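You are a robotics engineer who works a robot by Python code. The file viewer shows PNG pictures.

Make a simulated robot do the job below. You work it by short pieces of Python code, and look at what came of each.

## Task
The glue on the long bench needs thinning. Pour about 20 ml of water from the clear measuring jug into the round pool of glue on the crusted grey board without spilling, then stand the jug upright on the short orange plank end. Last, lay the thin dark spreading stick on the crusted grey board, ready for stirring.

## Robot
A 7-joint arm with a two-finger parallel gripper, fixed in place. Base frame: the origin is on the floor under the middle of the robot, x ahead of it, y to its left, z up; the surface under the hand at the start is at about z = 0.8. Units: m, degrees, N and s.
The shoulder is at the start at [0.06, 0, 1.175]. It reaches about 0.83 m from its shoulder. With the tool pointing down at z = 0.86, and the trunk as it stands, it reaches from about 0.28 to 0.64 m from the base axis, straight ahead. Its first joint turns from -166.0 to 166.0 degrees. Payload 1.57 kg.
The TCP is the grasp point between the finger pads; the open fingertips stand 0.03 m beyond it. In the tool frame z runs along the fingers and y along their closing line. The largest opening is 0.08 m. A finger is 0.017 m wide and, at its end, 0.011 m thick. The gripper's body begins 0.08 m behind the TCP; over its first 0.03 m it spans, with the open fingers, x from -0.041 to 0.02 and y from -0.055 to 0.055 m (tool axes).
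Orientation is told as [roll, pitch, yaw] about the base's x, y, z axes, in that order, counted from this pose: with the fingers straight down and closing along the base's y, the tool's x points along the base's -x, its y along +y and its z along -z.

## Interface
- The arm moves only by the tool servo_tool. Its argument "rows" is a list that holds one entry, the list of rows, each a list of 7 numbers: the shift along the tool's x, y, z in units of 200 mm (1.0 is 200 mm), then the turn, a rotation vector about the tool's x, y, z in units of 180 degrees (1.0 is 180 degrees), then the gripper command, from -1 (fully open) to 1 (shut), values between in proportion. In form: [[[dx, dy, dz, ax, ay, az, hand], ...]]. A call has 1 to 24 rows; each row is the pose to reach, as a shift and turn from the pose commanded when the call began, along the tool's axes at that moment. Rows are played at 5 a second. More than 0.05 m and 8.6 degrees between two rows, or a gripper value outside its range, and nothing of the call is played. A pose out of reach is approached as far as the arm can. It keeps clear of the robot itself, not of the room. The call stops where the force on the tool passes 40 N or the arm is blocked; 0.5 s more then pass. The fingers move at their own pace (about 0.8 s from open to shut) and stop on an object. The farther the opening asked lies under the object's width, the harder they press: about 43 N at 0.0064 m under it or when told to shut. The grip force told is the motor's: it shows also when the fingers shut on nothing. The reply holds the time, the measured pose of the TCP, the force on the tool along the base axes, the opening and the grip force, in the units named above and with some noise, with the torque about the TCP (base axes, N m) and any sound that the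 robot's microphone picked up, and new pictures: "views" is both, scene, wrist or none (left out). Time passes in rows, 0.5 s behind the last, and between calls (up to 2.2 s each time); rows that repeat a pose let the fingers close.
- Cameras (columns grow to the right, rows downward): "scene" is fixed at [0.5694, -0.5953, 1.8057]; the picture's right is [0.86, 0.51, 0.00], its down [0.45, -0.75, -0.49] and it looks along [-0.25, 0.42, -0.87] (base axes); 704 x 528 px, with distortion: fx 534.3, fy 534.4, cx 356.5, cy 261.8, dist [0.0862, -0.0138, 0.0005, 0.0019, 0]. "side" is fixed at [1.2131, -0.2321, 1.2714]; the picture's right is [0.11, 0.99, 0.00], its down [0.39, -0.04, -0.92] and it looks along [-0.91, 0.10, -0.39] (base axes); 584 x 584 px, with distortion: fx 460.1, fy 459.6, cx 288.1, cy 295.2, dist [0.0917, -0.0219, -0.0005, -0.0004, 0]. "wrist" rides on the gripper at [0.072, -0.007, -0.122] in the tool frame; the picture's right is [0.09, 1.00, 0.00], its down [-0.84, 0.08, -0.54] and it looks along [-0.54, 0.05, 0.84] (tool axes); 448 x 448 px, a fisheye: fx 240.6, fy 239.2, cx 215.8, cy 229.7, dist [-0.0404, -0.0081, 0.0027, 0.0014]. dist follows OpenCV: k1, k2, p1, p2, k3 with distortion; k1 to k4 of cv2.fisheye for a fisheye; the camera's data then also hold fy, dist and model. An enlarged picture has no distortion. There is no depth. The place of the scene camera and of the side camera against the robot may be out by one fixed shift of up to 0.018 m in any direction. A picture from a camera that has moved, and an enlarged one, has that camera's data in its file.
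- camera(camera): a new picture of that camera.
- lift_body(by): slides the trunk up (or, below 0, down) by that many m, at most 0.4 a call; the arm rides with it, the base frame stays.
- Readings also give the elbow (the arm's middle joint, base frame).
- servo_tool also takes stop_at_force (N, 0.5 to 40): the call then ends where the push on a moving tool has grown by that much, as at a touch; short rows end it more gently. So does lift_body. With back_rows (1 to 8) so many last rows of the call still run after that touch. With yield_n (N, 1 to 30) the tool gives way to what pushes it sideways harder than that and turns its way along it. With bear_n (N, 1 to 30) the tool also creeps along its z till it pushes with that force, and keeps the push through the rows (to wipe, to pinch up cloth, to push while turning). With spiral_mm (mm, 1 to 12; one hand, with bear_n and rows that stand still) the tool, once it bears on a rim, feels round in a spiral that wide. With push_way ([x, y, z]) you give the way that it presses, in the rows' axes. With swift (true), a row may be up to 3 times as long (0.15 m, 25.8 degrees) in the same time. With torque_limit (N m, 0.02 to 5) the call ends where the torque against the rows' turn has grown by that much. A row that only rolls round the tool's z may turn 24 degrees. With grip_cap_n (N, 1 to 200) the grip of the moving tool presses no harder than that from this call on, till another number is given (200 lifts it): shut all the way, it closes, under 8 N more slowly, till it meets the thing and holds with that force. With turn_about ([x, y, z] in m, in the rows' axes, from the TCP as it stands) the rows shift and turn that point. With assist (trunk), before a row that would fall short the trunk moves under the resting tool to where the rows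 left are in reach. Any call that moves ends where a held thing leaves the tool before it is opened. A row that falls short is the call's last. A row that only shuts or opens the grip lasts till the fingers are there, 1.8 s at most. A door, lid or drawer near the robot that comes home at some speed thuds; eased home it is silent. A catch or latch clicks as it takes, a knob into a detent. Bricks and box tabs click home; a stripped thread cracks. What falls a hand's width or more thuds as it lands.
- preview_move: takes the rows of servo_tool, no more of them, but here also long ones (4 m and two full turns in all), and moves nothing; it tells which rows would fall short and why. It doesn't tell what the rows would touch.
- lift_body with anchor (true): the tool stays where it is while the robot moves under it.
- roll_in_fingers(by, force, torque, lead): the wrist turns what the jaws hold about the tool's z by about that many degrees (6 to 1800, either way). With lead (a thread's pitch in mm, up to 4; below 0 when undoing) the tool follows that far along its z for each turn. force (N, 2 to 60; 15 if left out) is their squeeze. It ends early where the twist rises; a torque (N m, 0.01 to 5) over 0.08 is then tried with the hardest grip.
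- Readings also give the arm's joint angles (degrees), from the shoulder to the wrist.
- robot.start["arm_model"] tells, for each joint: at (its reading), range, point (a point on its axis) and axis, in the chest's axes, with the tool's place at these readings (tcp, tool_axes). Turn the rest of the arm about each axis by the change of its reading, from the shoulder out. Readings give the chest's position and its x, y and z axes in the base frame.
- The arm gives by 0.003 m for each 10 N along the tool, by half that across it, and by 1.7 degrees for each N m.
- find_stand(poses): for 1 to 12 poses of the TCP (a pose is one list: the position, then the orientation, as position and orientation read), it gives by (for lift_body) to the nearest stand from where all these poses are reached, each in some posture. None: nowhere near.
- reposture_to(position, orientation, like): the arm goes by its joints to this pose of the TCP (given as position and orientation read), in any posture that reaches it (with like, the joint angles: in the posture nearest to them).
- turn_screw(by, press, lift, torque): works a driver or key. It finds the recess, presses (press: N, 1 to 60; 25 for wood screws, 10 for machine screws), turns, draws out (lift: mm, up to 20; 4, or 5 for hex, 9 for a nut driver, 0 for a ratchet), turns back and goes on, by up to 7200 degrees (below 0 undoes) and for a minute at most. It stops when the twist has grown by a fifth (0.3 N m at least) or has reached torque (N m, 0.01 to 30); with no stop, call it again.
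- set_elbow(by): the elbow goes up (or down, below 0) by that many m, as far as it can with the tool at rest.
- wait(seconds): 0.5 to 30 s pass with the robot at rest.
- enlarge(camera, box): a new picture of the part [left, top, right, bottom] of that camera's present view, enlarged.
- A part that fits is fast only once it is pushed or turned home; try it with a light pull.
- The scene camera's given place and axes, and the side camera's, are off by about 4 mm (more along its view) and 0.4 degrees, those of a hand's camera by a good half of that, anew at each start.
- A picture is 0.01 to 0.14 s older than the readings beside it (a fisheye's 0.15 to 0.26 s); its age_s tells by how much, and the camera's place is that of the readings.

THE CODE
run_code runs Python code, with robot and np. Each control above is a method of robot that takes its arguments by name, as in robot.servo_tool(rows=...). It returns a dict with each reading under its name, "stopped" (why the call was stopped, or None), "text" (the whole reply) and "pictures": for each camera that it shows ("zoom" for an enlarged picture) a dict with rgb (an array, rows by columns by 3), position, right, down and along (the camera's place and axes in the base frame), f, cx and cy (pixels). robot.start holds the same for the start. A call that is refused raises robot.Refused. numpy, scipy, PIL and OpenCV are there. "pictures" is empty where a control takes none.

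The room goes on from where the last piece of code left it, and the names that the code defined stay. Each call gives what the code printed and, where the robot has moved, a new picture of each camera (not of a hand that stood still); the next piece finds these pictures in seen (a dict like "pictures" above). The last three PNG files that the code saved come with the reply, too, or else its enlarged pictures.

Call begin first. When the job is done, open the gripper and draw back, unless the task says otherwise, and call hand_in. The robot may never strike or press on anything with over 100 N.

Request:
begin()

```text
The code runs in /workdir/runs/start0.
clock: 0.0
position: [0.4164, 0.1775, 1.0785]
orientation: [0.1, -0.1, 0.0]
ft_force: [-0.8, -1.0, 0.5]
wrist_torque: [0.01, 0.01, 0.01]
finger_gap: 0.0802
gripper_force: 0.0
joint angles: [21.8, 87.4, -64.8, 103.6, 93.6, -115.2, 82.0]
elbow: [0.349, -0.0853, 1.1726]
trunk travel left (down, up): [-0.55, 0.44]
chest position: [-0.0009, -0.0014, 1.1736]
chest axes: [[1.0, 0.0, 0.0], [0.0, 1.0, 0.0], [0.0, 0.0, 1.0]]
at 0 s; pictures: scene, wrist, side
```

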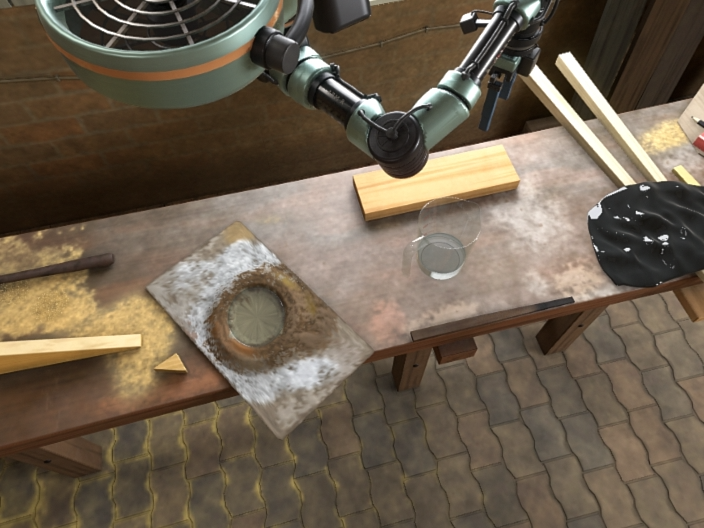

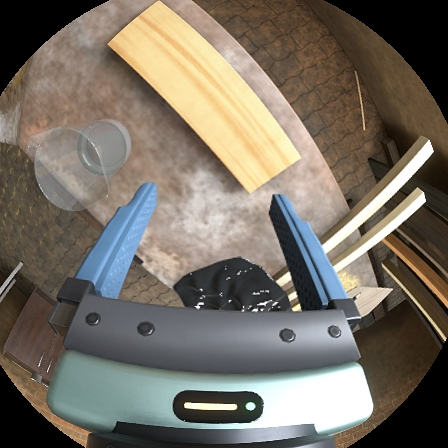

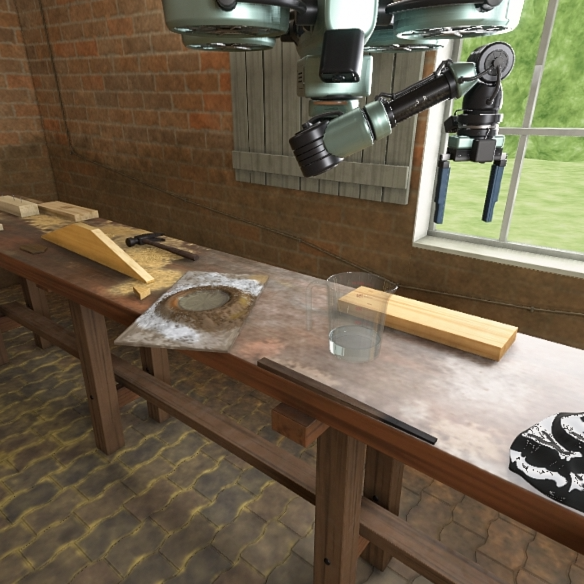

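```python
from PIL import Image
import cv2, json
print(robot.start.keys())
print(robot.start['arm_model'])
for k,v in robot.start['pictures'].items():
    print(k,{a:b for a,b in v.items() if a!='rgb'})
z1=robot.enlarge(camera='scene',box=[380,180,510,300])
z2=robot.enlarge(camera='side',box=[285,255,415,385])
z3=robot.enlarge(camera='wrist',box=[10,95,150,235])
print(z1['text'])
print({a:b for a,b in z1['pictures']['zoom'].items() if a!='rgb'})
```

```text
dict_keys(['stopped', 'text', 'clock', 'position', 'orientation', 'ft_force', 'wrist_torque', 'finger_gap', 'gripper_force', 'joint angles', 'elbow', 'trunk travel left (down, up)', 'chest position', 'chest axes', 'pictures', 'arm_model'])
{'at': [21.79, 87.44, -64.75, 103.57, 93.57, -115.17, 81.97], 'range': [[-164.0, 164.0], [-66.0, 124.0], [-147.0, 147.0], [2.0, 147.0], [-164.0, 164.0], [-115.0, 115.0], [-172.0, 172.0]], 'point': [[0.06, 0.0, 0.09], [0.06, 0.0, 0.0], [0.1435, -0.0334, -0.004], [0.349, -0.0861, -0.0005], [0.3908, -0.005, 0.042], [0.4165, 0.1779, 0.1286], [0.4165, 0.1779, 0.0586]], 'axis': [[0.0, 0.0, -1.0], [-0.3712, -0.9285, 0.0], [0.9276, -0.3709, -0.0446], [-0.1208, -0.411, 0.9036], [0.1259, 0.8966, 0.4247], [0.9903, -0.1391, 0.0002], [0.0001, -0.0007, -1.0]], 'slides': [False, False, False, False, False, False, False], 'tcp': [0.4165, 0.1778, -0.0964], 'tool_axes': [[-1.0, -0.0006, -0.0001], [-0.0006, 1.0, -0.0007], [0.0001, -0.0007, -1.0]]}
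scene {'position': array([ 0.5694, -0.5953,  1.8057]), 'right': array([0.8583, 0.5131, 0.    ]), 'down': array([ 0.4478, -0.749 , -0.4884]), 'along': array([-0.2506,  0.4192, -0.8726]), 'f': 534.3, 'cx': 356.5, 'cy': 261.8, 'fy': 534.4, 'dist': array([ 0.0862, -0.0138,  0.0005,  0.0019,  0.    ]), 'model': 'radial', 'age_s': 0.071}
wrist {'position': array([0.3437, 0.1701, 1.2005]), 'right': array([-0.0916,  0.9958, -0.0011]), 'down': array([0.8373, 0.0775, 0.5412]), 'along': array([ 0.5391,  0.0487, -0.8409]), 'f': 240.6, 'cx': 215.8, 'cy': 229.7, 'fy': 239.2, 'dist': array([-0.0404, -0.0081,  0.0027,  0.0014]), 'model': 'fisheye', 'age_s': 0.226}
side {'position': array([ 1.2131, -0.2321,  1.2714]), 'right': array([0.1071, 0.9942, 0.    ]), 'down': array([ 0.3911, -0.0421, -0.9194]), 'along': array([-0.9141,  0.0985, -0.3933]), 'f': 460.1, 'cx': 288.1, 'cy': 295.2, 'fy': 459.6, 'dist': array([ 0.0917, -0.0219, -0.0005, -0.0004,  0.    ]), 'model': 'radial', 'age_s': 0.062}
4.38 times; it has an f, cx and cy of its own
{'position': array([ 0.5694, -0.5953,  1.8057]), 'right': array([0.8583, 0.5131, 0.    ]), 'down': array([ 0.4478, -0.749 , -0.4884]), 'along': array([-0.2506,  0.4192, -0.8726]), 'f': 2340.6, 'cx': -32.7, 'cy': 357.6, 'age_s': 0.071}
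at 0 s; pictures: 002_zoom.png, 003_zoom.png, 004_zoom.png
```

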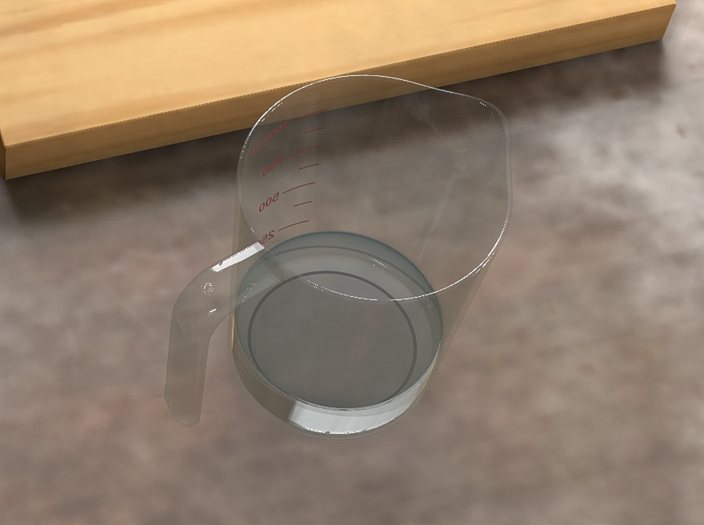

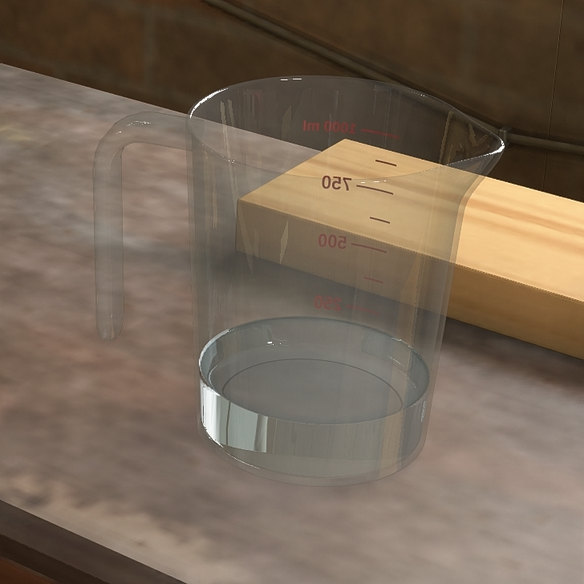

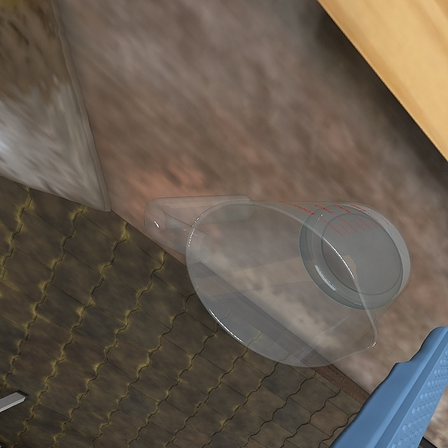

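```python
from scipy.spatial.transform import Rotation as Rot
from scipy.optimize import least_squares
np.set_printoptions(precision=4,suppress=True,linewidth=150)
def K(p): return np.array([[p['f'],0,p['cx']],[0,p.get('fy',p['f']),p['cy']],[0,0,1.]])
def Rc(p): return np.array([p['right'],p['down'],p['along']],float)
def ray(p,uv):
    uv=np.array(uv,float).reshape(-1,1,2)
    if p.get('model')=='fisheye': n=cv2.fisheye.undistortPoints(uv,K(p),np.array(p['dist'],float))
    elif 'dist' in p: n=cv2.undistortPoints(uv,K(p),np.array(p['dist'],float))
    else: n=cv2.undistortPoints(uv,K(p),None)
    n=n.reshape(-1,2); d=np.c_[n,np.ones(len(n))]@Rc(p)
    d/=np.linalg.norm(d,axis=1)[:,None]
    return d[0] if len(d)==1 else d
def proj(p,X):
    X=np.array(X,float).reshape(-1,3); c=(X-p['position'])@Rc(p).T
    if p.get('model')=='fisheye': u,_=cv2.fisheye.projectPoints(c.reshape(-1,1,3),np.zeros(3),np.zeros(3),K(p),np.array(p['dist'],float))
    else: u,_=cv2.projectPoints(c,np.zeros(3),np.zeros(3),K(p),np.array(p.get('dist',[0,0,0,0,0]),float))
    u=u.reshape(-1,2); return u[0] if len(u)==1 else u
def onz(p,uv,z):
    d=np.atleast_2d(ray(p,uv)); t=(z-p['position'][2])/d[:,2]; X=p['position']+d*t[:,None]
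    return X[0] if len(X)==1 else X
def tri(*obs):
    A=np.zeros((3,3));b=np.zeros(3)
    for p,uv in obs:
        d=ray(p,uv);M=np.eye(3)-np.outer(d,d);A+=M;b+=M@p['position']
    X=np.linalg.solve(A,b)
    return X,[round(float(np.linalg.norm(np.cross(X-p['position'],ray(p,uv))))*1000,1) for p,uv in obs]
Z1,Z2,Z3=[z['pictures']['zoom'] for z in (z1,z2,z3)]
S0=robot.start['pictures']
print('spout',tri((Z1,(497,107)),(Z2,(505,143)),(Z3,(376,345))))
print('handle end',tri((Z1,(183,423)),(Z2,(110,337)),(Z3,(247,200))))
print('water c',tri((Z1,(337,320)),(Z2,(314,369)),(Z3,(350,257))))
print('rim c',tri((Z1,(375,187)),(Z2,(335,128)),(Z3,(272,283))))
print('plank corner',tri((S0['scene'],(519,181)),(S0['side'],(502,348)),(S0['wrist'],(252,192))))
print('plank corner',tri((S0['scene'],(502,145)),(S0['side'],(517,327)),(S0['wrist'],(300,156))))
print('plank corner',tri((S0['scene'],(353,175)),(S0['side'],(362,286)),(S0['wrist'],(160,1))))
print('plank corner',tri((S0['scene'],(366,213)),(S0['side'],(338,299)),(S0['wrist'],(108,44))))
print('pool',tri((S0['scene'],(257,315)),(S0['side'],(203,299))))
za=robot.enlarge(camera='scene',box=[135,210,385,445])
zb=robot.enlarge(camera='side',box=[105,230,285,410])
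zc=robot.enlarge(camera='scene',box=[395,260,595,380])
```

```text
spout (array([0.4629, 0.048 , 0.954 ]), [3.9, 1.9, 3.7])
handle end (array([ 0.3914, -0.1024,  0.8347]), [5.4, 4.5, 2.6])
water c (array([ 0.431 , -0.0175,  0.8364]), [3.3, 2.9, 1.3])
rim c (array([ 0.4293, -0.0161,  0.9496]), [4.0, 3.5, 3.0])
plank corner (array([0.4971, 0.2431, 0.8352]), [4.7, 3.5, 1.3])
plank corner (array([0.4229, 0.3139, 0.8389]), [1.9, 3.2, 1.4])
plank corner (array([0.1699, 0.0662, 0.8345]), [4.8, 4.2, 6.5])
plank corner (array([ 0.247 , -0.0103,  0.8365]), [3.4, 3.9, 4.9])
pool (array([ 0.1798, -0.3281,  0.8256]), [1.6, 1.6])
at 0 s; pictures: 005_zoom.png, 006_zoom.png, 007_zoom.png
```

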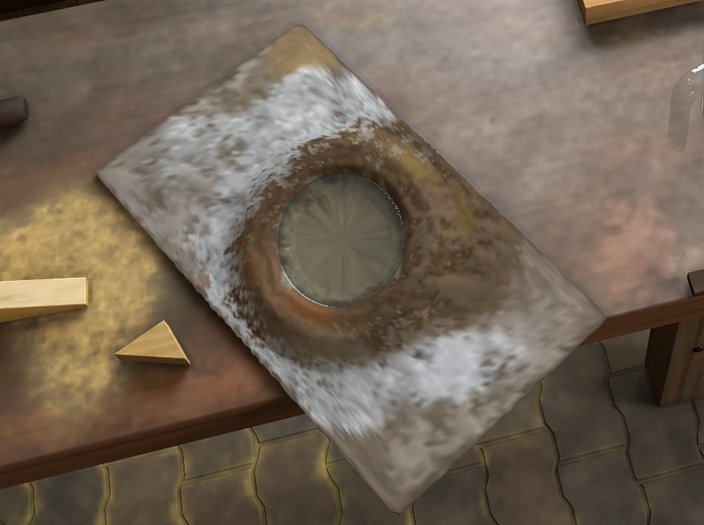

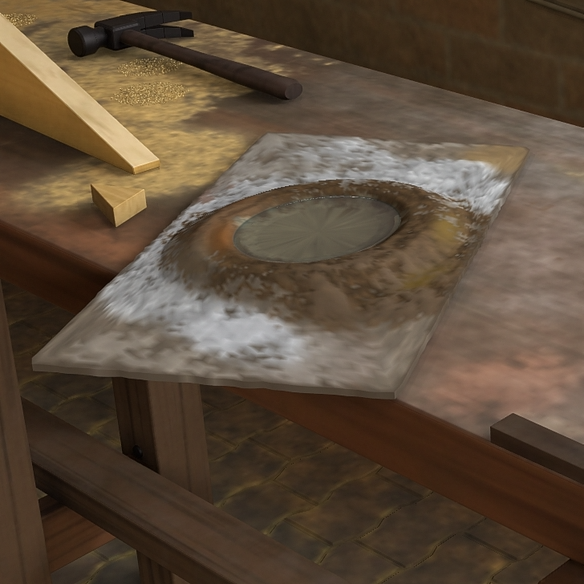

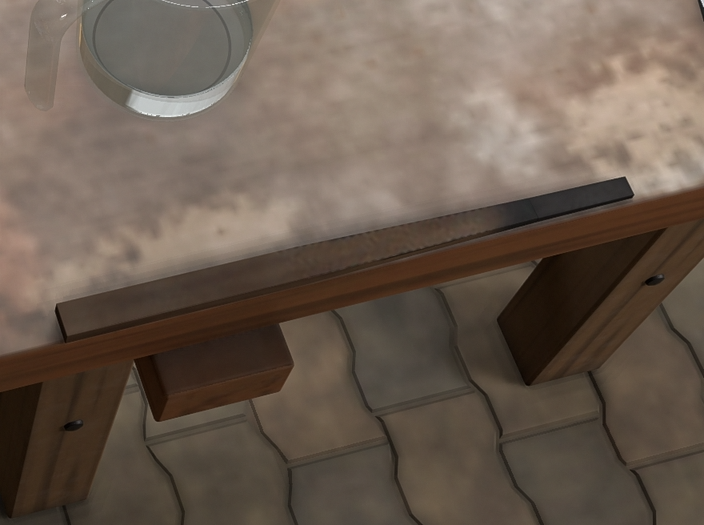

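```python
R0=np.diag([-1.,1,-1])
def Rof(o): return Rot.from_euler('xyz',o,degrees=True).as_matrix()@R0
def Oof(R): return Rot.from_matrix(R@R0).as_euler('xyz',degrees=True)
ST={'r':robot.start,'g':-1.0}
def show(r):
    print({k:r.get(k) for k in ['stopped','clock','position','orientation','ft_force','wrist_torque','finger_gap','gripper_force','joint angles','elbow','chest position']})
def upd(r):
    if 'position' in r: ST['r']=r
    return r
def cur(): r=ST['r']; return np.array(r['position'],float),Rof(r['orientation'])
def mkrows(p0,Rr0,poses,g):
    rows=[]
    for i,(p,R) in enumerate(poses):
        gg=g[i] if hasattr(g,'__len__') else g
        rows.append([float(x) for x in np.r_[Rr0.T@(p-p0)/0.2,Rot.from_matrix(Rr0.T@R).as_rotvec()/np.pi,gg]])
    return rows
def interp(p0,Ra,p1,Rb,step=0.025,astep=5,smooth=True,nmin=1):
    rv=Rot.from_matrix(Ra.T@Rb).as_rotvec()
    n=max(nmin,int(np.ceil(max(np.linalg.norm(p1-p0)/step,np.degrees(np.linalg.norm(rv))/astep)*(1.57 if smooth else 1))))
    s=np.arange(1,n+1)/n
    if smooth: s=(1-np.cos(np.pi*s))/2
    return [(p0+(p1-p0)*t,Ra@Rot.from_rotvec(rv*t).as_matrix()) for t in s]
def play(poses,p0,Ra,g=None,views='none',**kw):
    if g is not None: ST['g']=g
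    for i in range(0,len(poses),24):
        ch=poses[i:i+24]
        last=i+24>=len(poses)
        r=upd(robot.servo_tool(rows=[mkrows(p0,Ra,ch,ST['g'])],views=views if last else 'none',**kw))
        if r['stopped']:
            print('STOPPED',r['text']); return r
        p0,Ra=ch[-1]
    return r
def goto(p,o=None,g=None,step=0.035,astep=7,smooth=True,views='none',hold=0,**kw):
    p0,Ra=cur(); Rb=Ra if o is None else (Rof(o) if np.ndim(o)==1 else o)
    ps=interp(p0,Ra,np.array(p,float),Rb,step,astep,smooth); ps+= [ps[-1]]*hold
    return play(ps,p0,Ra,g,views,**kw)
def prev(*poses):
    p0,Ra=cur()
    r=robot.preview_move(rows=[mkrows(p0,Ra,[(np.array(p,float),Rof(o) if np.ndim(o)==1 else o) for p,o in poses],ST['g'])])
    print(r['text']); return r
r=upd(robot.lift_body(by=0.12)); print(r['text'])
prev(([0.39,-0.10,1.15],[0,0,62]),([0.39,-0.10,0.90],[0,0,62]))
prev(([0.39,-0.0,1.15],[0,0,-60]),([0.39,-0.10,1.15],[0,0,-118]),([0.39,-0.10,0.90],[0,0,-118]))
```

```text
clock: 2.2
position: [0.4172, 0.1779, 1.1963]
orientation: [0.0, -0.1, 0.0]
ft_force: [0.1, -0.1, 0.8]
wrist_torque: [0.01, 0.01, -0.01]
finger_gap: 0.0802
gripper_force: 0.1
joint angles: [21.9, 87.5, -64.9, 103.6, 93.6, -115.0, 82.0]
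elbow: [0.348, -0.0843, 1.2922]
trunk travel left (down, up): [-0.67, 0.32]
chest position: [0.0013, 0.0003, 1.2943]
chest axes: [[1.0, 0.0, -0.0001], [0.0, 1.0, 0.0], [0.0001, 0.0, 1.0]]
every row is in reach
every row is in reach
at 2 s; pictures: scene, wrist, side
```

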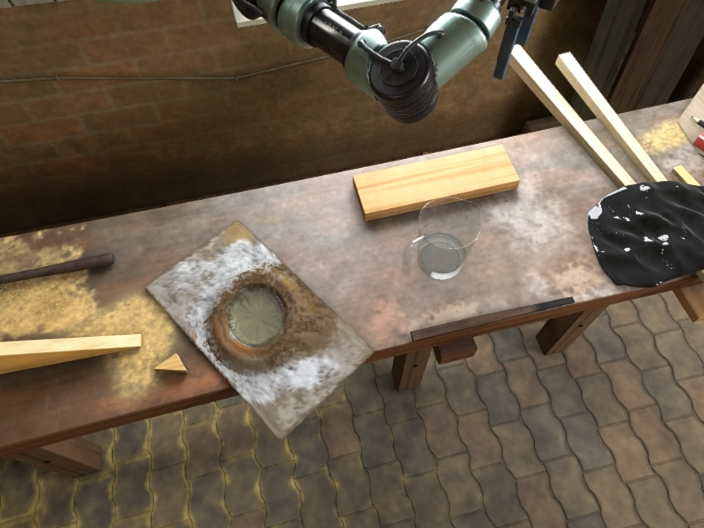

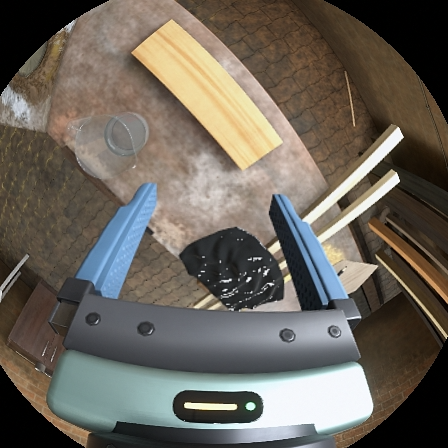

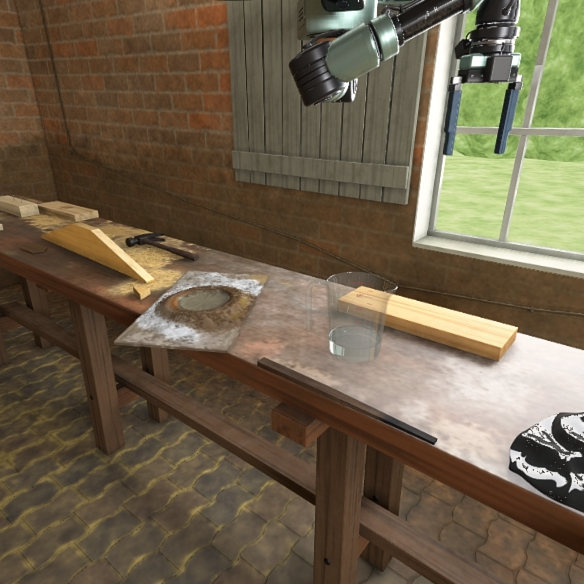

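```python
W1=seen['wrist']
r=goto([0.38,-0.125,1.04],[0,0,62]); show(r)
PIC={}
def snap(name):
    PIC[name]={c:robot.camera(camera=c)['pictures'][c] for c in ['scene','side','wrist']}
    PIC[name]['r']=ST['r']
def zoom(cam,X,half,save=None):
    p=robot.camera(camera=cam)['pictures'][cam] if cam=='wrist' else S0[cam]
    u=proj(p,X); H,Wd=p['rgb'].shape[:2]
    hx=half*Wd/H
    box=[int(u[0]-hx),int(u[1]-half),int(u[0]+hx),int(u[1]+half)]
    dx=max(0,-box[0])-max(0,box[2]-Wd); dy=max(0,-box[1])-max(0,box[3]-H)
    box=[box[0]+dx,box[1]+dy,box[2]+dx,box[3]+dy]
    z=robot.enlarge(camera=cam,box=box)['pictures']['zoom']
    if save: Image.fromarray(z['rgb']).save(save)
    return z
snap('a')
za_w=zoom('wrist',[0.41,-0.06,0.9],90)
za_s=zoom('side',cur()[0],48)
za_c=zoom('scene',cur()[0],44)
```

```text
{'stopped': None, 'clock': 5.9, 'position': [0.3801, -0.1253, 1.0421], 'orientation': [0.2, 0.0, 61.9], 'ft_force': [-0.2, -0.1, 0.6], 'wrist_torque': [0.01, 0.01, -0.02], 'finger_gap': 0.0802, 'gripper_force': 0.0, 'joint angles': [82.6, 81.6, -91.9, 121.5, 82.1, -92.8, -23.0], 'elbow': [0.1294, -0.2915, 1.2557], 'chest position': [-0.0011, 0.0001, 1.3023]}
at 6 s; pictures: scene, wrist, side, 017_zoom.png, 018_zoom.png, 019_zoom.png
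```

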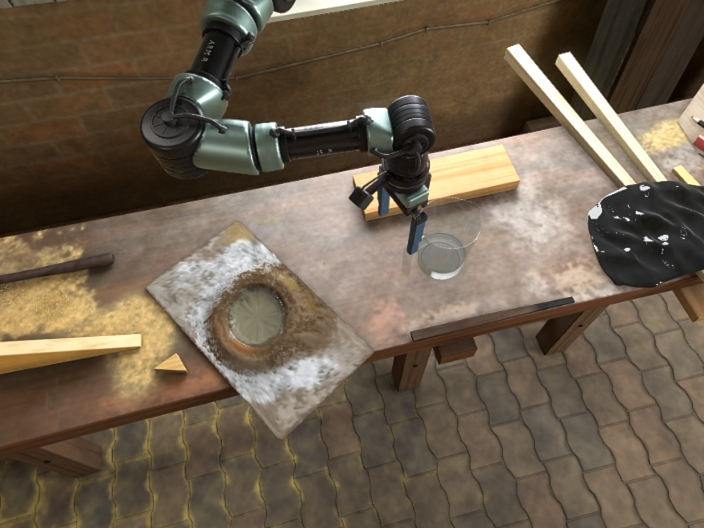

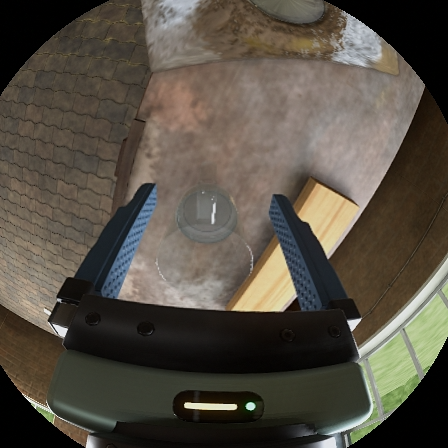

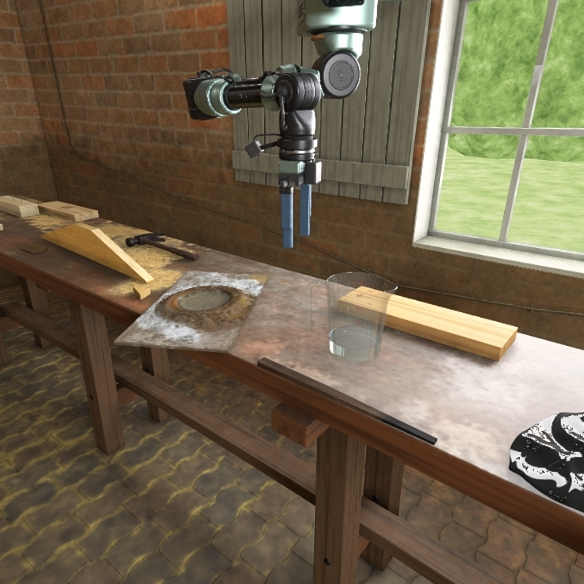

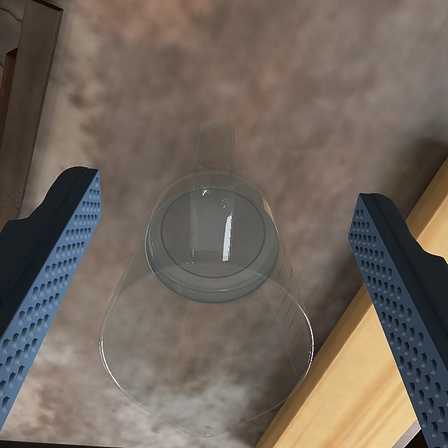

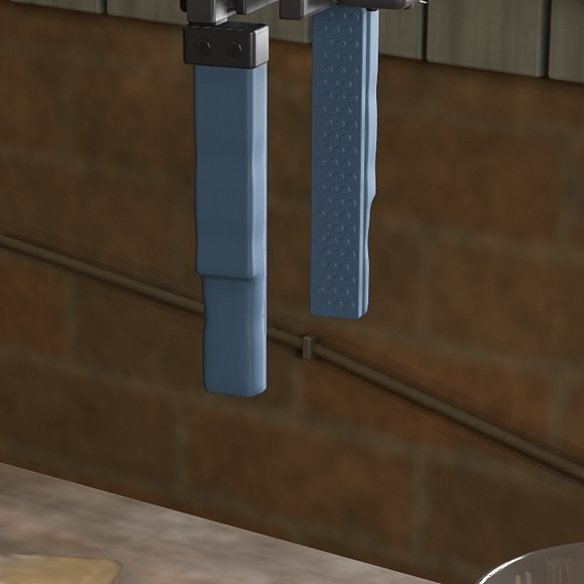

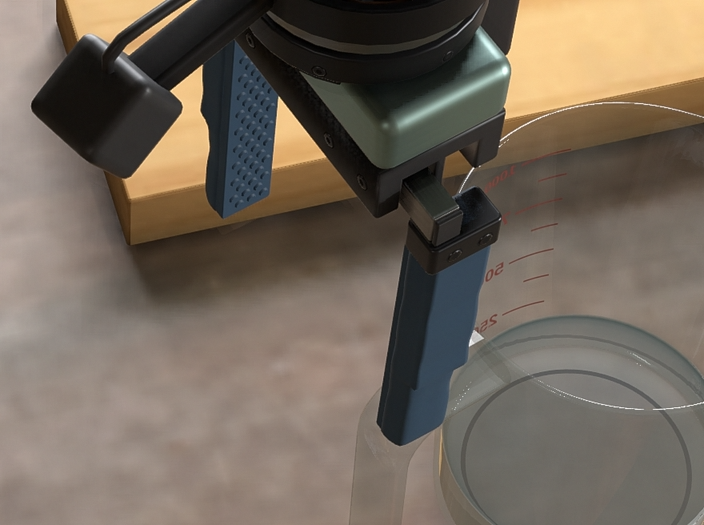

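```python
def toolpt(r,v): return np.array(r['position'])+Rof(r['orientation'])@np.array(v)
ra=ST['r']
for nm,z in [('side',za_s),('scene',za_c),('wrist',za_w)]:
    print(nm,[proj(z,toolpt(ra,[x,y,0.03])).round(1) for y in(0.04,-0.04) for x in (0.0085,-0.0085)])
r=goto([0.22,-0.33,0.98],[0,0,30]); show(r)
rb=upd(robot.wait(seconds=1)); show(rb)
snap('b')
zb_w=zoom('wrist',[0.18,-0.328,0.826],110)
zb_s=zoom('side',cur()[0]-[0,0,0.02],48)
zb_c=zoom('scene',cur()[0],44)
```

```text
side [array([311.9, 349.5]), array([361.2, 355.1]), array([218.4, 420.6]), array([271.1, 427.1])]
scene [array([248.7, 234.7]), array([296.6, 210.3]), array([398.2, 434. ]), array([447.2, 407.8])]
wrist [array([356.8, 193.8]), array([345.7, 240. ]), array([105. , 172.6]), array([107.1, 221.1])]
{'stopped': None, 'clock': 8.6, 'position': [0.2179, -0.3298, 0.9787], 'orientation': [-0.3, 0.0, 30.1], 'ft_force': [-0.4, 0.3, -0.3], 'wrist_torque': [0.03, -0.02, 0.0], 'finger_gap': 0.0802, 'gripper_force': 0.0, 'joint angles': [123.0, 79.6, -101.1, 114.1, 75.7, -84.0, -37.3], 'elbow': [-0.0739, -0.2651, 1.2418], 'chest position': [-0.0007, 0.0002, 1.3016]}
{'stopped': None, 'clock': 9.6, 'position': [0.2184, -0.3294, 0.979], 'orientation': [-0.3, 0.1, 30.1], 'ft_force': [0.6, -0.5, -0.1], 'wrist_torque': [0.01, 0.01, -0.03], 'finger_gap': 0.0802, 'gripper_force': 0.0, 'joint angles': [122.9, 79.6, -101.0, 114.2, 75.7, -84.1, -37.2], 'elbow': [-0.0739, -0.2651, 1.2418], 'chest position': [-0.0007, 0.0002, 1.3016]}
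at 10 s; pictures: scene, wrist, side, 027_zoom.png, 028_zoom.png, 029_zoom.png
```

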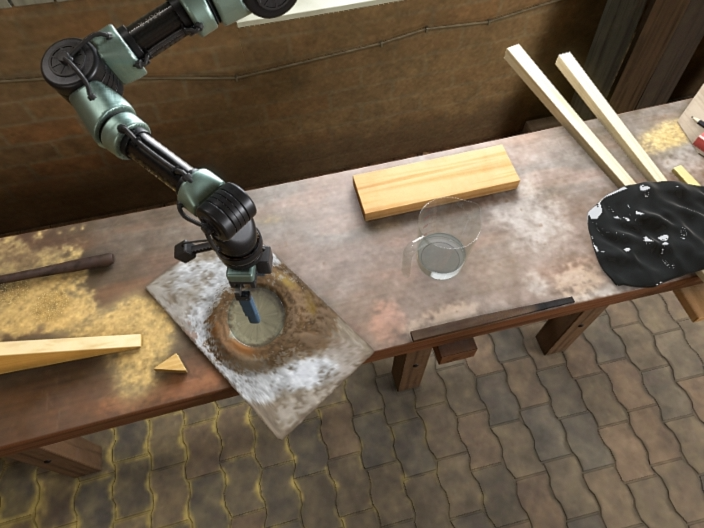

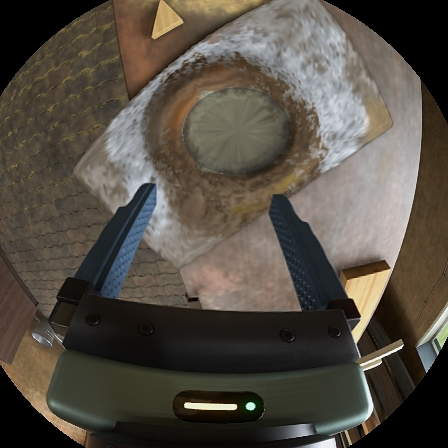

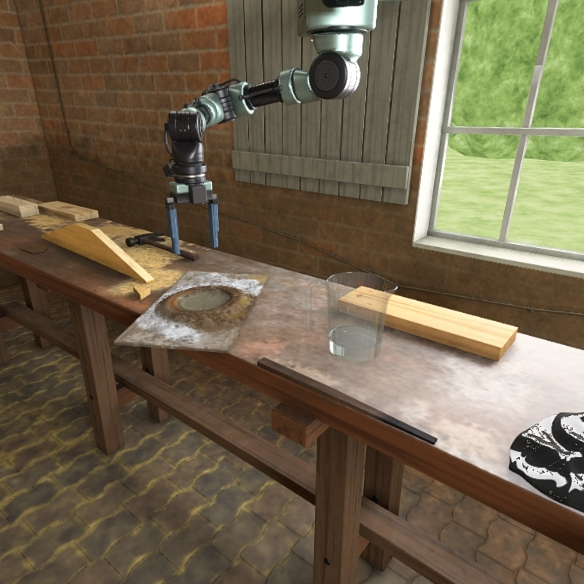

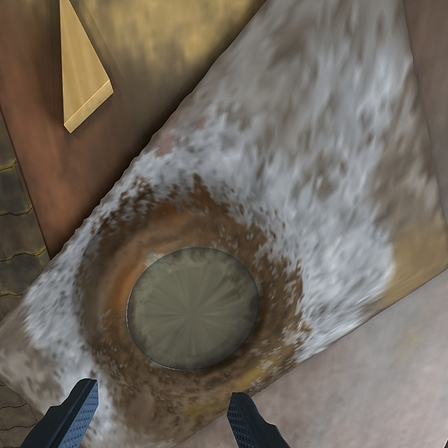

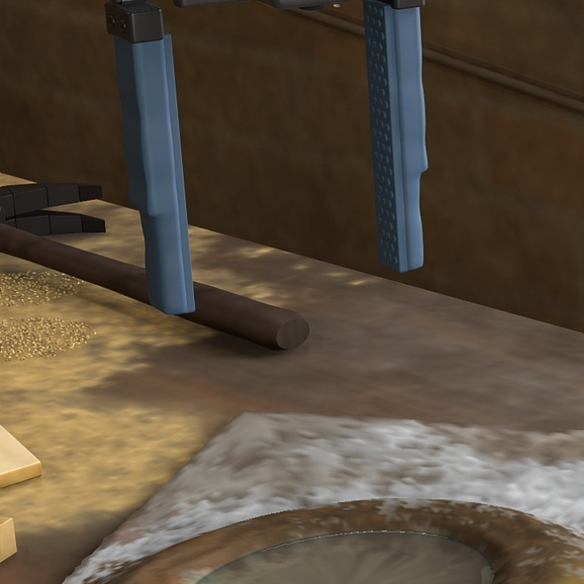

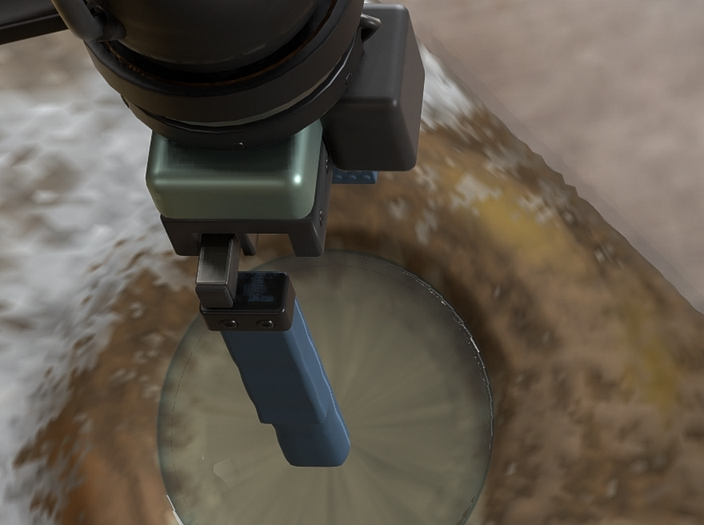

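```python
r=goto([0.30,-0.25,1.05],[0,0,10])
r=goto([0.56,-0.07,1.02],[0,0,-40])
rc=upd(robot.wait(seconds=0.5)); show(rc)
snap('c')
zc_s=zoom('side',cur()[0]-[0,0,0.02],60)
zc_c=zoom('scene',cur()[0],44)
zc_w=zoom('wrist',[0.43,-0.03,0.88],90)
```

```text
{'stopped': None, 'clock': 15.4, 'position': [0.5608, -0.0702, 1.0185], 'orientation': [-0.2, -0.2, -40.0], 'ft_force': [1.0, -0.4, -0.2], 'wrist_torque': [0.02, -0.01, -0.01], 'finger_gap': 0.0802, 'gripper_force': 0.0, 'joint angles': [46.4, 78.3, -85.7, 76.8, 77.3, -91.5, 69.7], 'elbow': [0.2831, -0.1921, 1.2428], 'chest position': [0.0001, 0.0001, 1.3007]}
at 15 s; pictures: scene, wrist, side, 037_zoom.png, 038_zoom.png, 040_zoom.png
```

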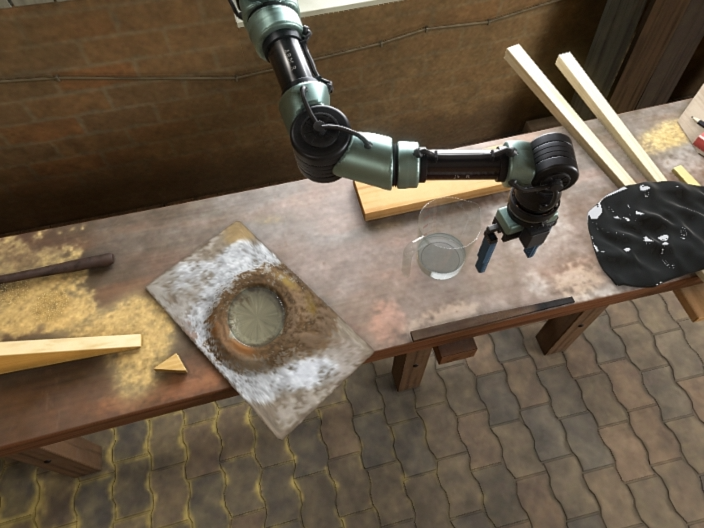

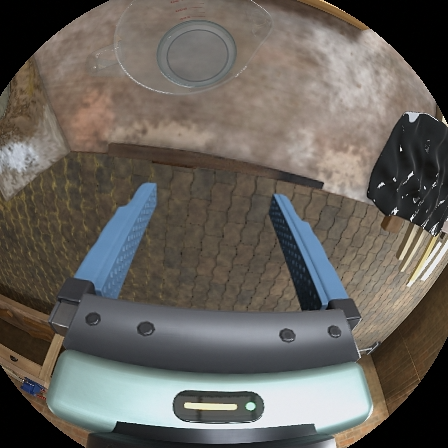

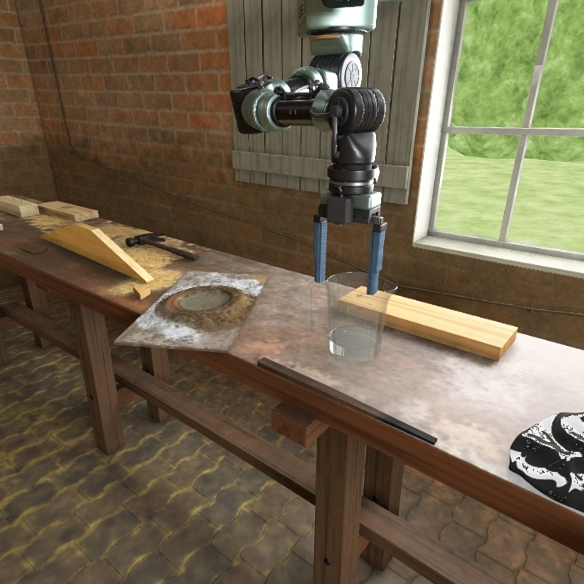

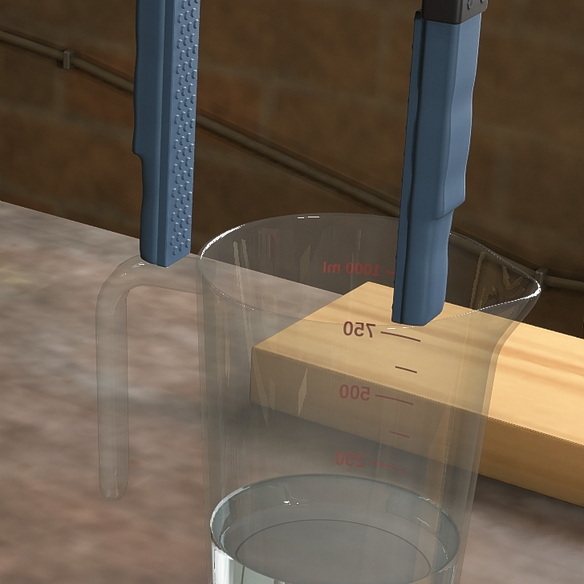

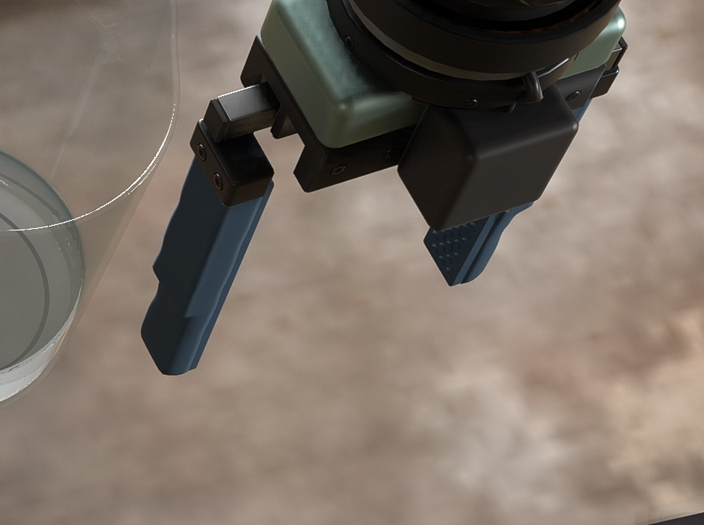

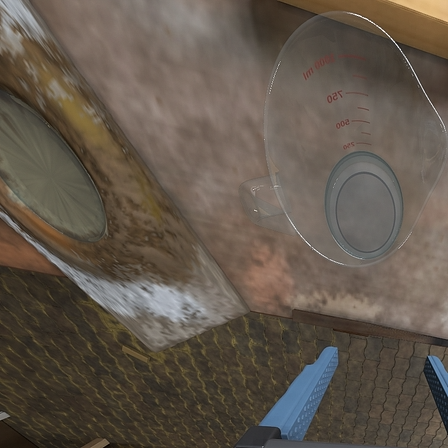

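```python
ZA,ZB,ZC=[z['pictures']['zoom'] for z in (za,zb,zc)]
fobs=[('side',za_s,ra,[.0085,.04,.03],(311,316)),('side',za_s,ra,[-.0085,.04,.03],(360,318)),
('scene',za_c,ra,[.0085,.04,.03],(224,217)),('scene',za_c,ra,[-.0085,.04,.03],(269,196)),
('wrist',za_w,ra,[.0085,.04,.03],(360,194)),('wrist',za_w,ra,[-.0085,.04,.03],(349,238)),('wrist',za_w,ra,[.0085,-.04,.03],(98,169)),('wrist',za_w,ra,[-.0085,-.04,.03],(101,214)),
('side',zb_s,rb,[.0085,.04,.03],(381,263)),('side',zb_s,rb,[-.0085,.04,.03],(399,271)),('side',zb_s,rb,[-.0085,-.04,.03],(195,311)),
('scene',zb_c,rb,[-.0085,.04,.03],(377,183)),
('side',zc_s,rc,[-.0085,-.04,.03],(171,264)),('side',zc_s,rc,[.0085,-.04,.03],(190,252)),('side',zc_s,rc,[-.0085,.04,.03],(392,320)),
('scene',zc_c,rc,[.0085,.04,.03],(424,240)),('scene',zc_c,rc,[-.0085,.04,.03],(450,286)),('scene',zc_c,rc,[-.0085,-.04,.03],(195,368))]
Wa,Wb,Wc=PIC['a']['wrist'],PIC['b']['wrist'],PIC['c']['wrist']
sobs={
'plA':[('scene',S0['scene'],(519,181)),('side',S0['side'],(502,348)),('wrist',S0['wrist'],(252,192)),('wrist',W1,(244,169))],
'plB':[('scene',S0['scene'],(502,145)),('side',S0['side'],(517,327)),('wrist',S0['wrist'],(300,156)),('wrist',W1,(283,146))],
'plC':[('scene',S0['scene'],(353,175)),('side',Z2,(345,139)),('side',zc_s,(369,281)),('wrist',S0['wrist'],(160,1)),('wrist',W1,(172,19)),('wrist',Wa,(359,206))],
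'plD':[('scene',Z1,(5,146)),('side',Z2,(238,200)),('side',zc_s,(252,347)),('wrist',S0['wrist'],(108,44)),('wrist',W1,(132,53)),('wrist',Wa,(315,181))],
'triA':[('scene',ZA,(116,354)),('side',ZB,(91,184)),('wrist',Wb,(162,-1))],
'triB':[('scene',ZA,(189,359)),('side',ZB,(114,207)),('wrist',zb_w,(64,123))],
'triC':[('scene',ZA,(165,321)),('side',ZB,(145,190)),('wrist',zb_w,(109,81))],
'bdA':[('scene',ZA,(606,317)),('side',ZB,(395,394)),('wrist',Wb,(181,267)),('wrist',zc_w,(249,312)),('wrist',Wa,(152,71))],
'bdB':[('scene',ZA,(399,513)),('side',ZB,(33,364)),('wrist',Wb,(73,173))],
'bdC':[('scene',ZA,(96,175)),('side',ZB,(268,133))],
'bdD':[('scene',ZA,(302,24)),('side',ZB,(528,148)),('wrist',Wb,(392,124)),('wrist',Wa,(398,74))],
'stA':[('scene',ZC,(626,177)),('side',S0['side'],(438,439)),('wrist',Wc,(323,182))],
'stB':[('scene',ZC,(55,304)),('side',ZB,(513,413)),('wrist',Wc,(109,143))],
}
CAL={'scene':np.zeros(6),'side':np.zeros(6),'wrist':np.zeros(6)}
def fix(cam,p,c=None):
    c=CAL[cam] if c is None else c
    R=Rc(p); q=dict(p); q['position']=np.array(p['position'])+R.T@c[:3]
    Rn=Rot.from_rotvec(c[3:]).as_matrix()@R
    q['right'],q['down'],q['along']=Rn; return q
names=list(sobs)
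X0=np.array([tri(*[(p,uv) for c,p,uv in sobs[n]])[0] for n in names])
def res(x):
    C={'scene':x[:6],'side':x[6:12],'wrist':x[12:18]}; X=x[18:].reshape(-1,3); out=[]
    for c,p,r_,v,uv in fobs:
        q=fix(c,p,C[c]); P=toolpt(r_,v); d=np.linalg.norm(P-q['position'])
        out+=list((proj(q,P)-uv)/p['f']*d/0.0007)
    for n,P in zip(names,X):
        for c,p,uv in sobs[n]:
            q=fix(c,p,C[c]); d=np.linalg.norm(P-q['position'])
            sg=np.hypot(0.0007,0.8*d/p['f'])*(2 if n[:2]=='bd' else 1)
            out+=list((proj(q,P)-uv)/p['f']*d/sg)
    for c in C:
        out+=list(C[c][:3]/(0.003 if c=='wrist' else 0.012))+list(C[c][3:]/np.radians(0.25 if c=='wrist' else 0.4))
    return np.array(out)
sol=least_squares(res,np.r_[np.zeros(18),X0.ravel()],loss='soft_l1',x_scale=0.01)
x=sol.x; CAL={'scene':x[:6],'side':x[6:12],'wrist':x[12:18]}
for c in CAL: print(c,CAL[c][:3]*1000,np.degrees(CAL[c][3:]))
PT=dict(zip(names,x[18:].reshape(-1,3)))
for n in names: print(n,PT[n])
print(res(x).round(1))
fs=lambda p:fix('scene',p); fd=lambda p:fix('side',p); fw=lambda p:fix('wrist',p)
print('spout',tri((fs(Z1),(497,107)),(fd(Z2),(505,143)),(fw(Z3),(376,345))))
print('handle end',tri((fs(Z1),(183,423)),(fd(Z2),(110,337)),(fw(Z3),(247,200)),(fw(za_w),(217,122))))
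print('water c',tri((fs(Z1),(337,320)),(fd(Z2),(314,369))))
print('pool',tri((fs(ZA),(341,240)),(fd(ZB),(318,229)),(fw(zb_w),(191,313))))
```

```text
scene [9.2271 2.3164 9.4147] [ 0.0456  0.081  -0.2347]
side [ 0.0247  8.1193 -4.049 ] [ 0.2814 -0.0291 -0.1917]
wrist [0.2778 0.7091 2.4327] [ 0.0832 -0.0269  0.1379]
plA [0.5031 0.2461 0.824 ]
plB [0.4292 0.3184 0.8264]
plC [0.1742 0.0664 0.8255]
plD [ 0.2513 -0.011   0.8262]
triA [ 0.083  -0.5085  0.8134]
triB [ 0.137  -0.4815  0.8152]
triC [ 0.0999 -0.4649  0.8135]
bdA [ 0.4199 -0.2662  0.8014]
bdB [ 0.3601 -0.4929  0.8036]
bdC [-0.0544 -0.3847  0.8001]
bdD [ 0.0098 -0.156   0.801 ]
stA [0.7063 0.0407 0.8021]
stB [ 0.4627 -0.1969  0.8092]
[-1.  -2.  -0.9 -0.4 -0.6  1.7  0.9  0.1 -1.1 -1.9 -1.3 -0.5  1.9 -0.6  1.6  1.5 -0.8 -1.3  1.1  0.3  3.1  0.2  0.1  0.5 -0.4  1.2  2.7 -0.5  0.1
 -0.1 -0.6 -0.5  0.2  0.1  2.4 -0.6  0.5 -1.7 -0.6  0.5 -0.4 -0.5  0.3  0.5  0.1 -0.2 -0.2  0.3  0.5  1.6 -0.5 -4.5  0.   0.5  0.3 -0.1 -0.1  0.3
 -0.9 -0.6  0.2 -0.1  0.3  0.5 -0.   0.9  0.1 -0.1  0.4  0.3 -0.4  0.1 -0.7 -0.8  1.6  1.   0.1 -0.2  0.4  0.3 -1.  -1.  -2.7 -0.8 -0.2  0.3 -0.2
  0.6  0.2 -0.  -0.6 -0.1  0.3  0.  -0.5  0.   0.   0.2 -1.7  0.9  0.1 -0.9  0.   0.3 -0.1 -0.1  0.1  0.1 -0.2  0.   0.2 -0.7 -0.7  0.3 -0.5  0.2
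  0.1 -0.2  0.1  0.3 -0.6  0.5 -0.3 -0.  -0.5  0.2  2.3  0.2  0.  -0.1 -0.1  0.1 -0.1  0.1  0.8  0.2  0.8  0.1  0.2 -0.6  0.   0.7 -0.3  0.7 -0.1
 -0.5  0.1  0.2  0.8  0.3 -0.1  0.6]
spout (array([0.4697, 0.0478, 0.9457]), [2.0, 0.8, 1.7])
handle end (array([ 0.3977, -0.1022,  0.8275]), [3.8, 1.4, 4.7, 1.1])
water c (array([ 0.4386, -0.0168,  0.8279]), [0.2, 0.2])
pool (array([ 0.1832, -0.3259,  0.8094]), [0.3, 0.7, 0.6])
at 15 s; pictures: none, as the robot has not moved
```

```python
def fitcircle(obs,x0):
    def rs(x):
        o=[]
        for p,pts in obs:
            t=np.radians(np.arange(0,360,0.25)); C=np.c_[x[0]+x[3]*np.cos(t),x[1]+x[3]*np.sin(t),np.full(len(t),x[2])]
            U=proj(p,C); d=np.linalg.norm(np.array(x[:3])-p['position'])/p['f']*1000
            for q in pts:
                i=np.argmin(np.linalg.norm(U-q,axis=1)); tg=U[(i+1)%len(U)]-U[i-1]; tg/=np.linalg.norm(tg)
                e=np.array(q)-U[i]; o.append((e[0]*tg[1]-e[1]*tg[0])*d)
        return np.array(o)
    s=least_squares(rs,x0,diff_step=None,x_scale=0.001); return s.x,s.fun.round(1)
rim,e=fitcircle([(fs(Z1),[(238,178),(260,118),(310,84),(358,75),(262,250),(320,290),(390,300),(450,289),(492,253)]),
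 (fd(Z2),[(188,116),(220,90),(290,76),(360,83),(215,150),(290,176),(380,188)]),
 (fw(za_w),[(100,340),(112,375),(313,345),(300,305),(295,385)]),
 (fw(zc_w),[(268,100),(285,45),(278,190),(320,253),(360,266),(400,247)])],[0.438,-0.017,0.945,0.058]); print('rim',rim,e)
wat,e=fitcircle([(fs(Z1),[(232,310),(330,232),(442,330),(340,409),(270,248),(410,263),(260,380),(410,385)]),
 (fd(Z2),[(199,362),(300,317),(429,380),(320,422),(230,330),(390,335),(240,408),(390,414)])],[0.438,-0.017,0.828,0.047]); print('water',wat,e)
pool,e=fitcircle([(fs(ZA),[(278,240),(341,174),(404,235),(335,306),(298,190),(388,195),(295,288),(385,287)]),
 (fd(ZB),[(234,240),(335,196),(401,218),(295,262)]),
 (fw(zb_w),[(126,315),(195,247),(259,305),(190,370)])],[0.183,-0.326,0.809,0.045]); print('pool',pool,e)
L0s=zoom('side',[0.4386,-0.0168,0.85],49)
L0c=zoom('scene',[0.4386,-0.0168,0.86],44)
P0s=zoom('side',[0.183,-0.326,0.809],49)
P0c=zoom('scene',[0.183,-0.326,0.809],44)
Image.fromarray(L0s['rgb']).resize((1168,1168),Image.BICUBIC).save('a.png')
Image.fromarray(P0s['rgb']).save('b.png');Image.fromarray(P0c['rgb']).save('c.png')
```

```text
rim [ 0.4393 -0.0162  0.9429  0.0593] [-0.2 -0.6 -0.5 -0.2 -1.2 -0.   1.7  0.4  1.1 -0.4 -0.4 -0.5  1.5  1.9  1.1 -2.4 -0.4  0.5  0.1  0.2  1.4  0.6 -0.4  0.8 -1.1 -1.  -0.4]
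water [ 0.4378 -0.017   0.8283  0.0495] [ 0.   0.5 -1.1  0.5  0.3  0.1 -1.1  1.  -0.4  0.4 -0.8  1.1  0.5  0.  -0.4  0.4]
pool [ 0.1844 -0.325   0.8123  0.0603] [ 3.8 -3.2  5.5 -3.  -4.   3.5  1.  -1.6 -1.9  0.8 -1.6 -0.9 -5.3  6.4 -6.3  4.2]
at 15 s; pictures: a.png, b.png, c.png
```

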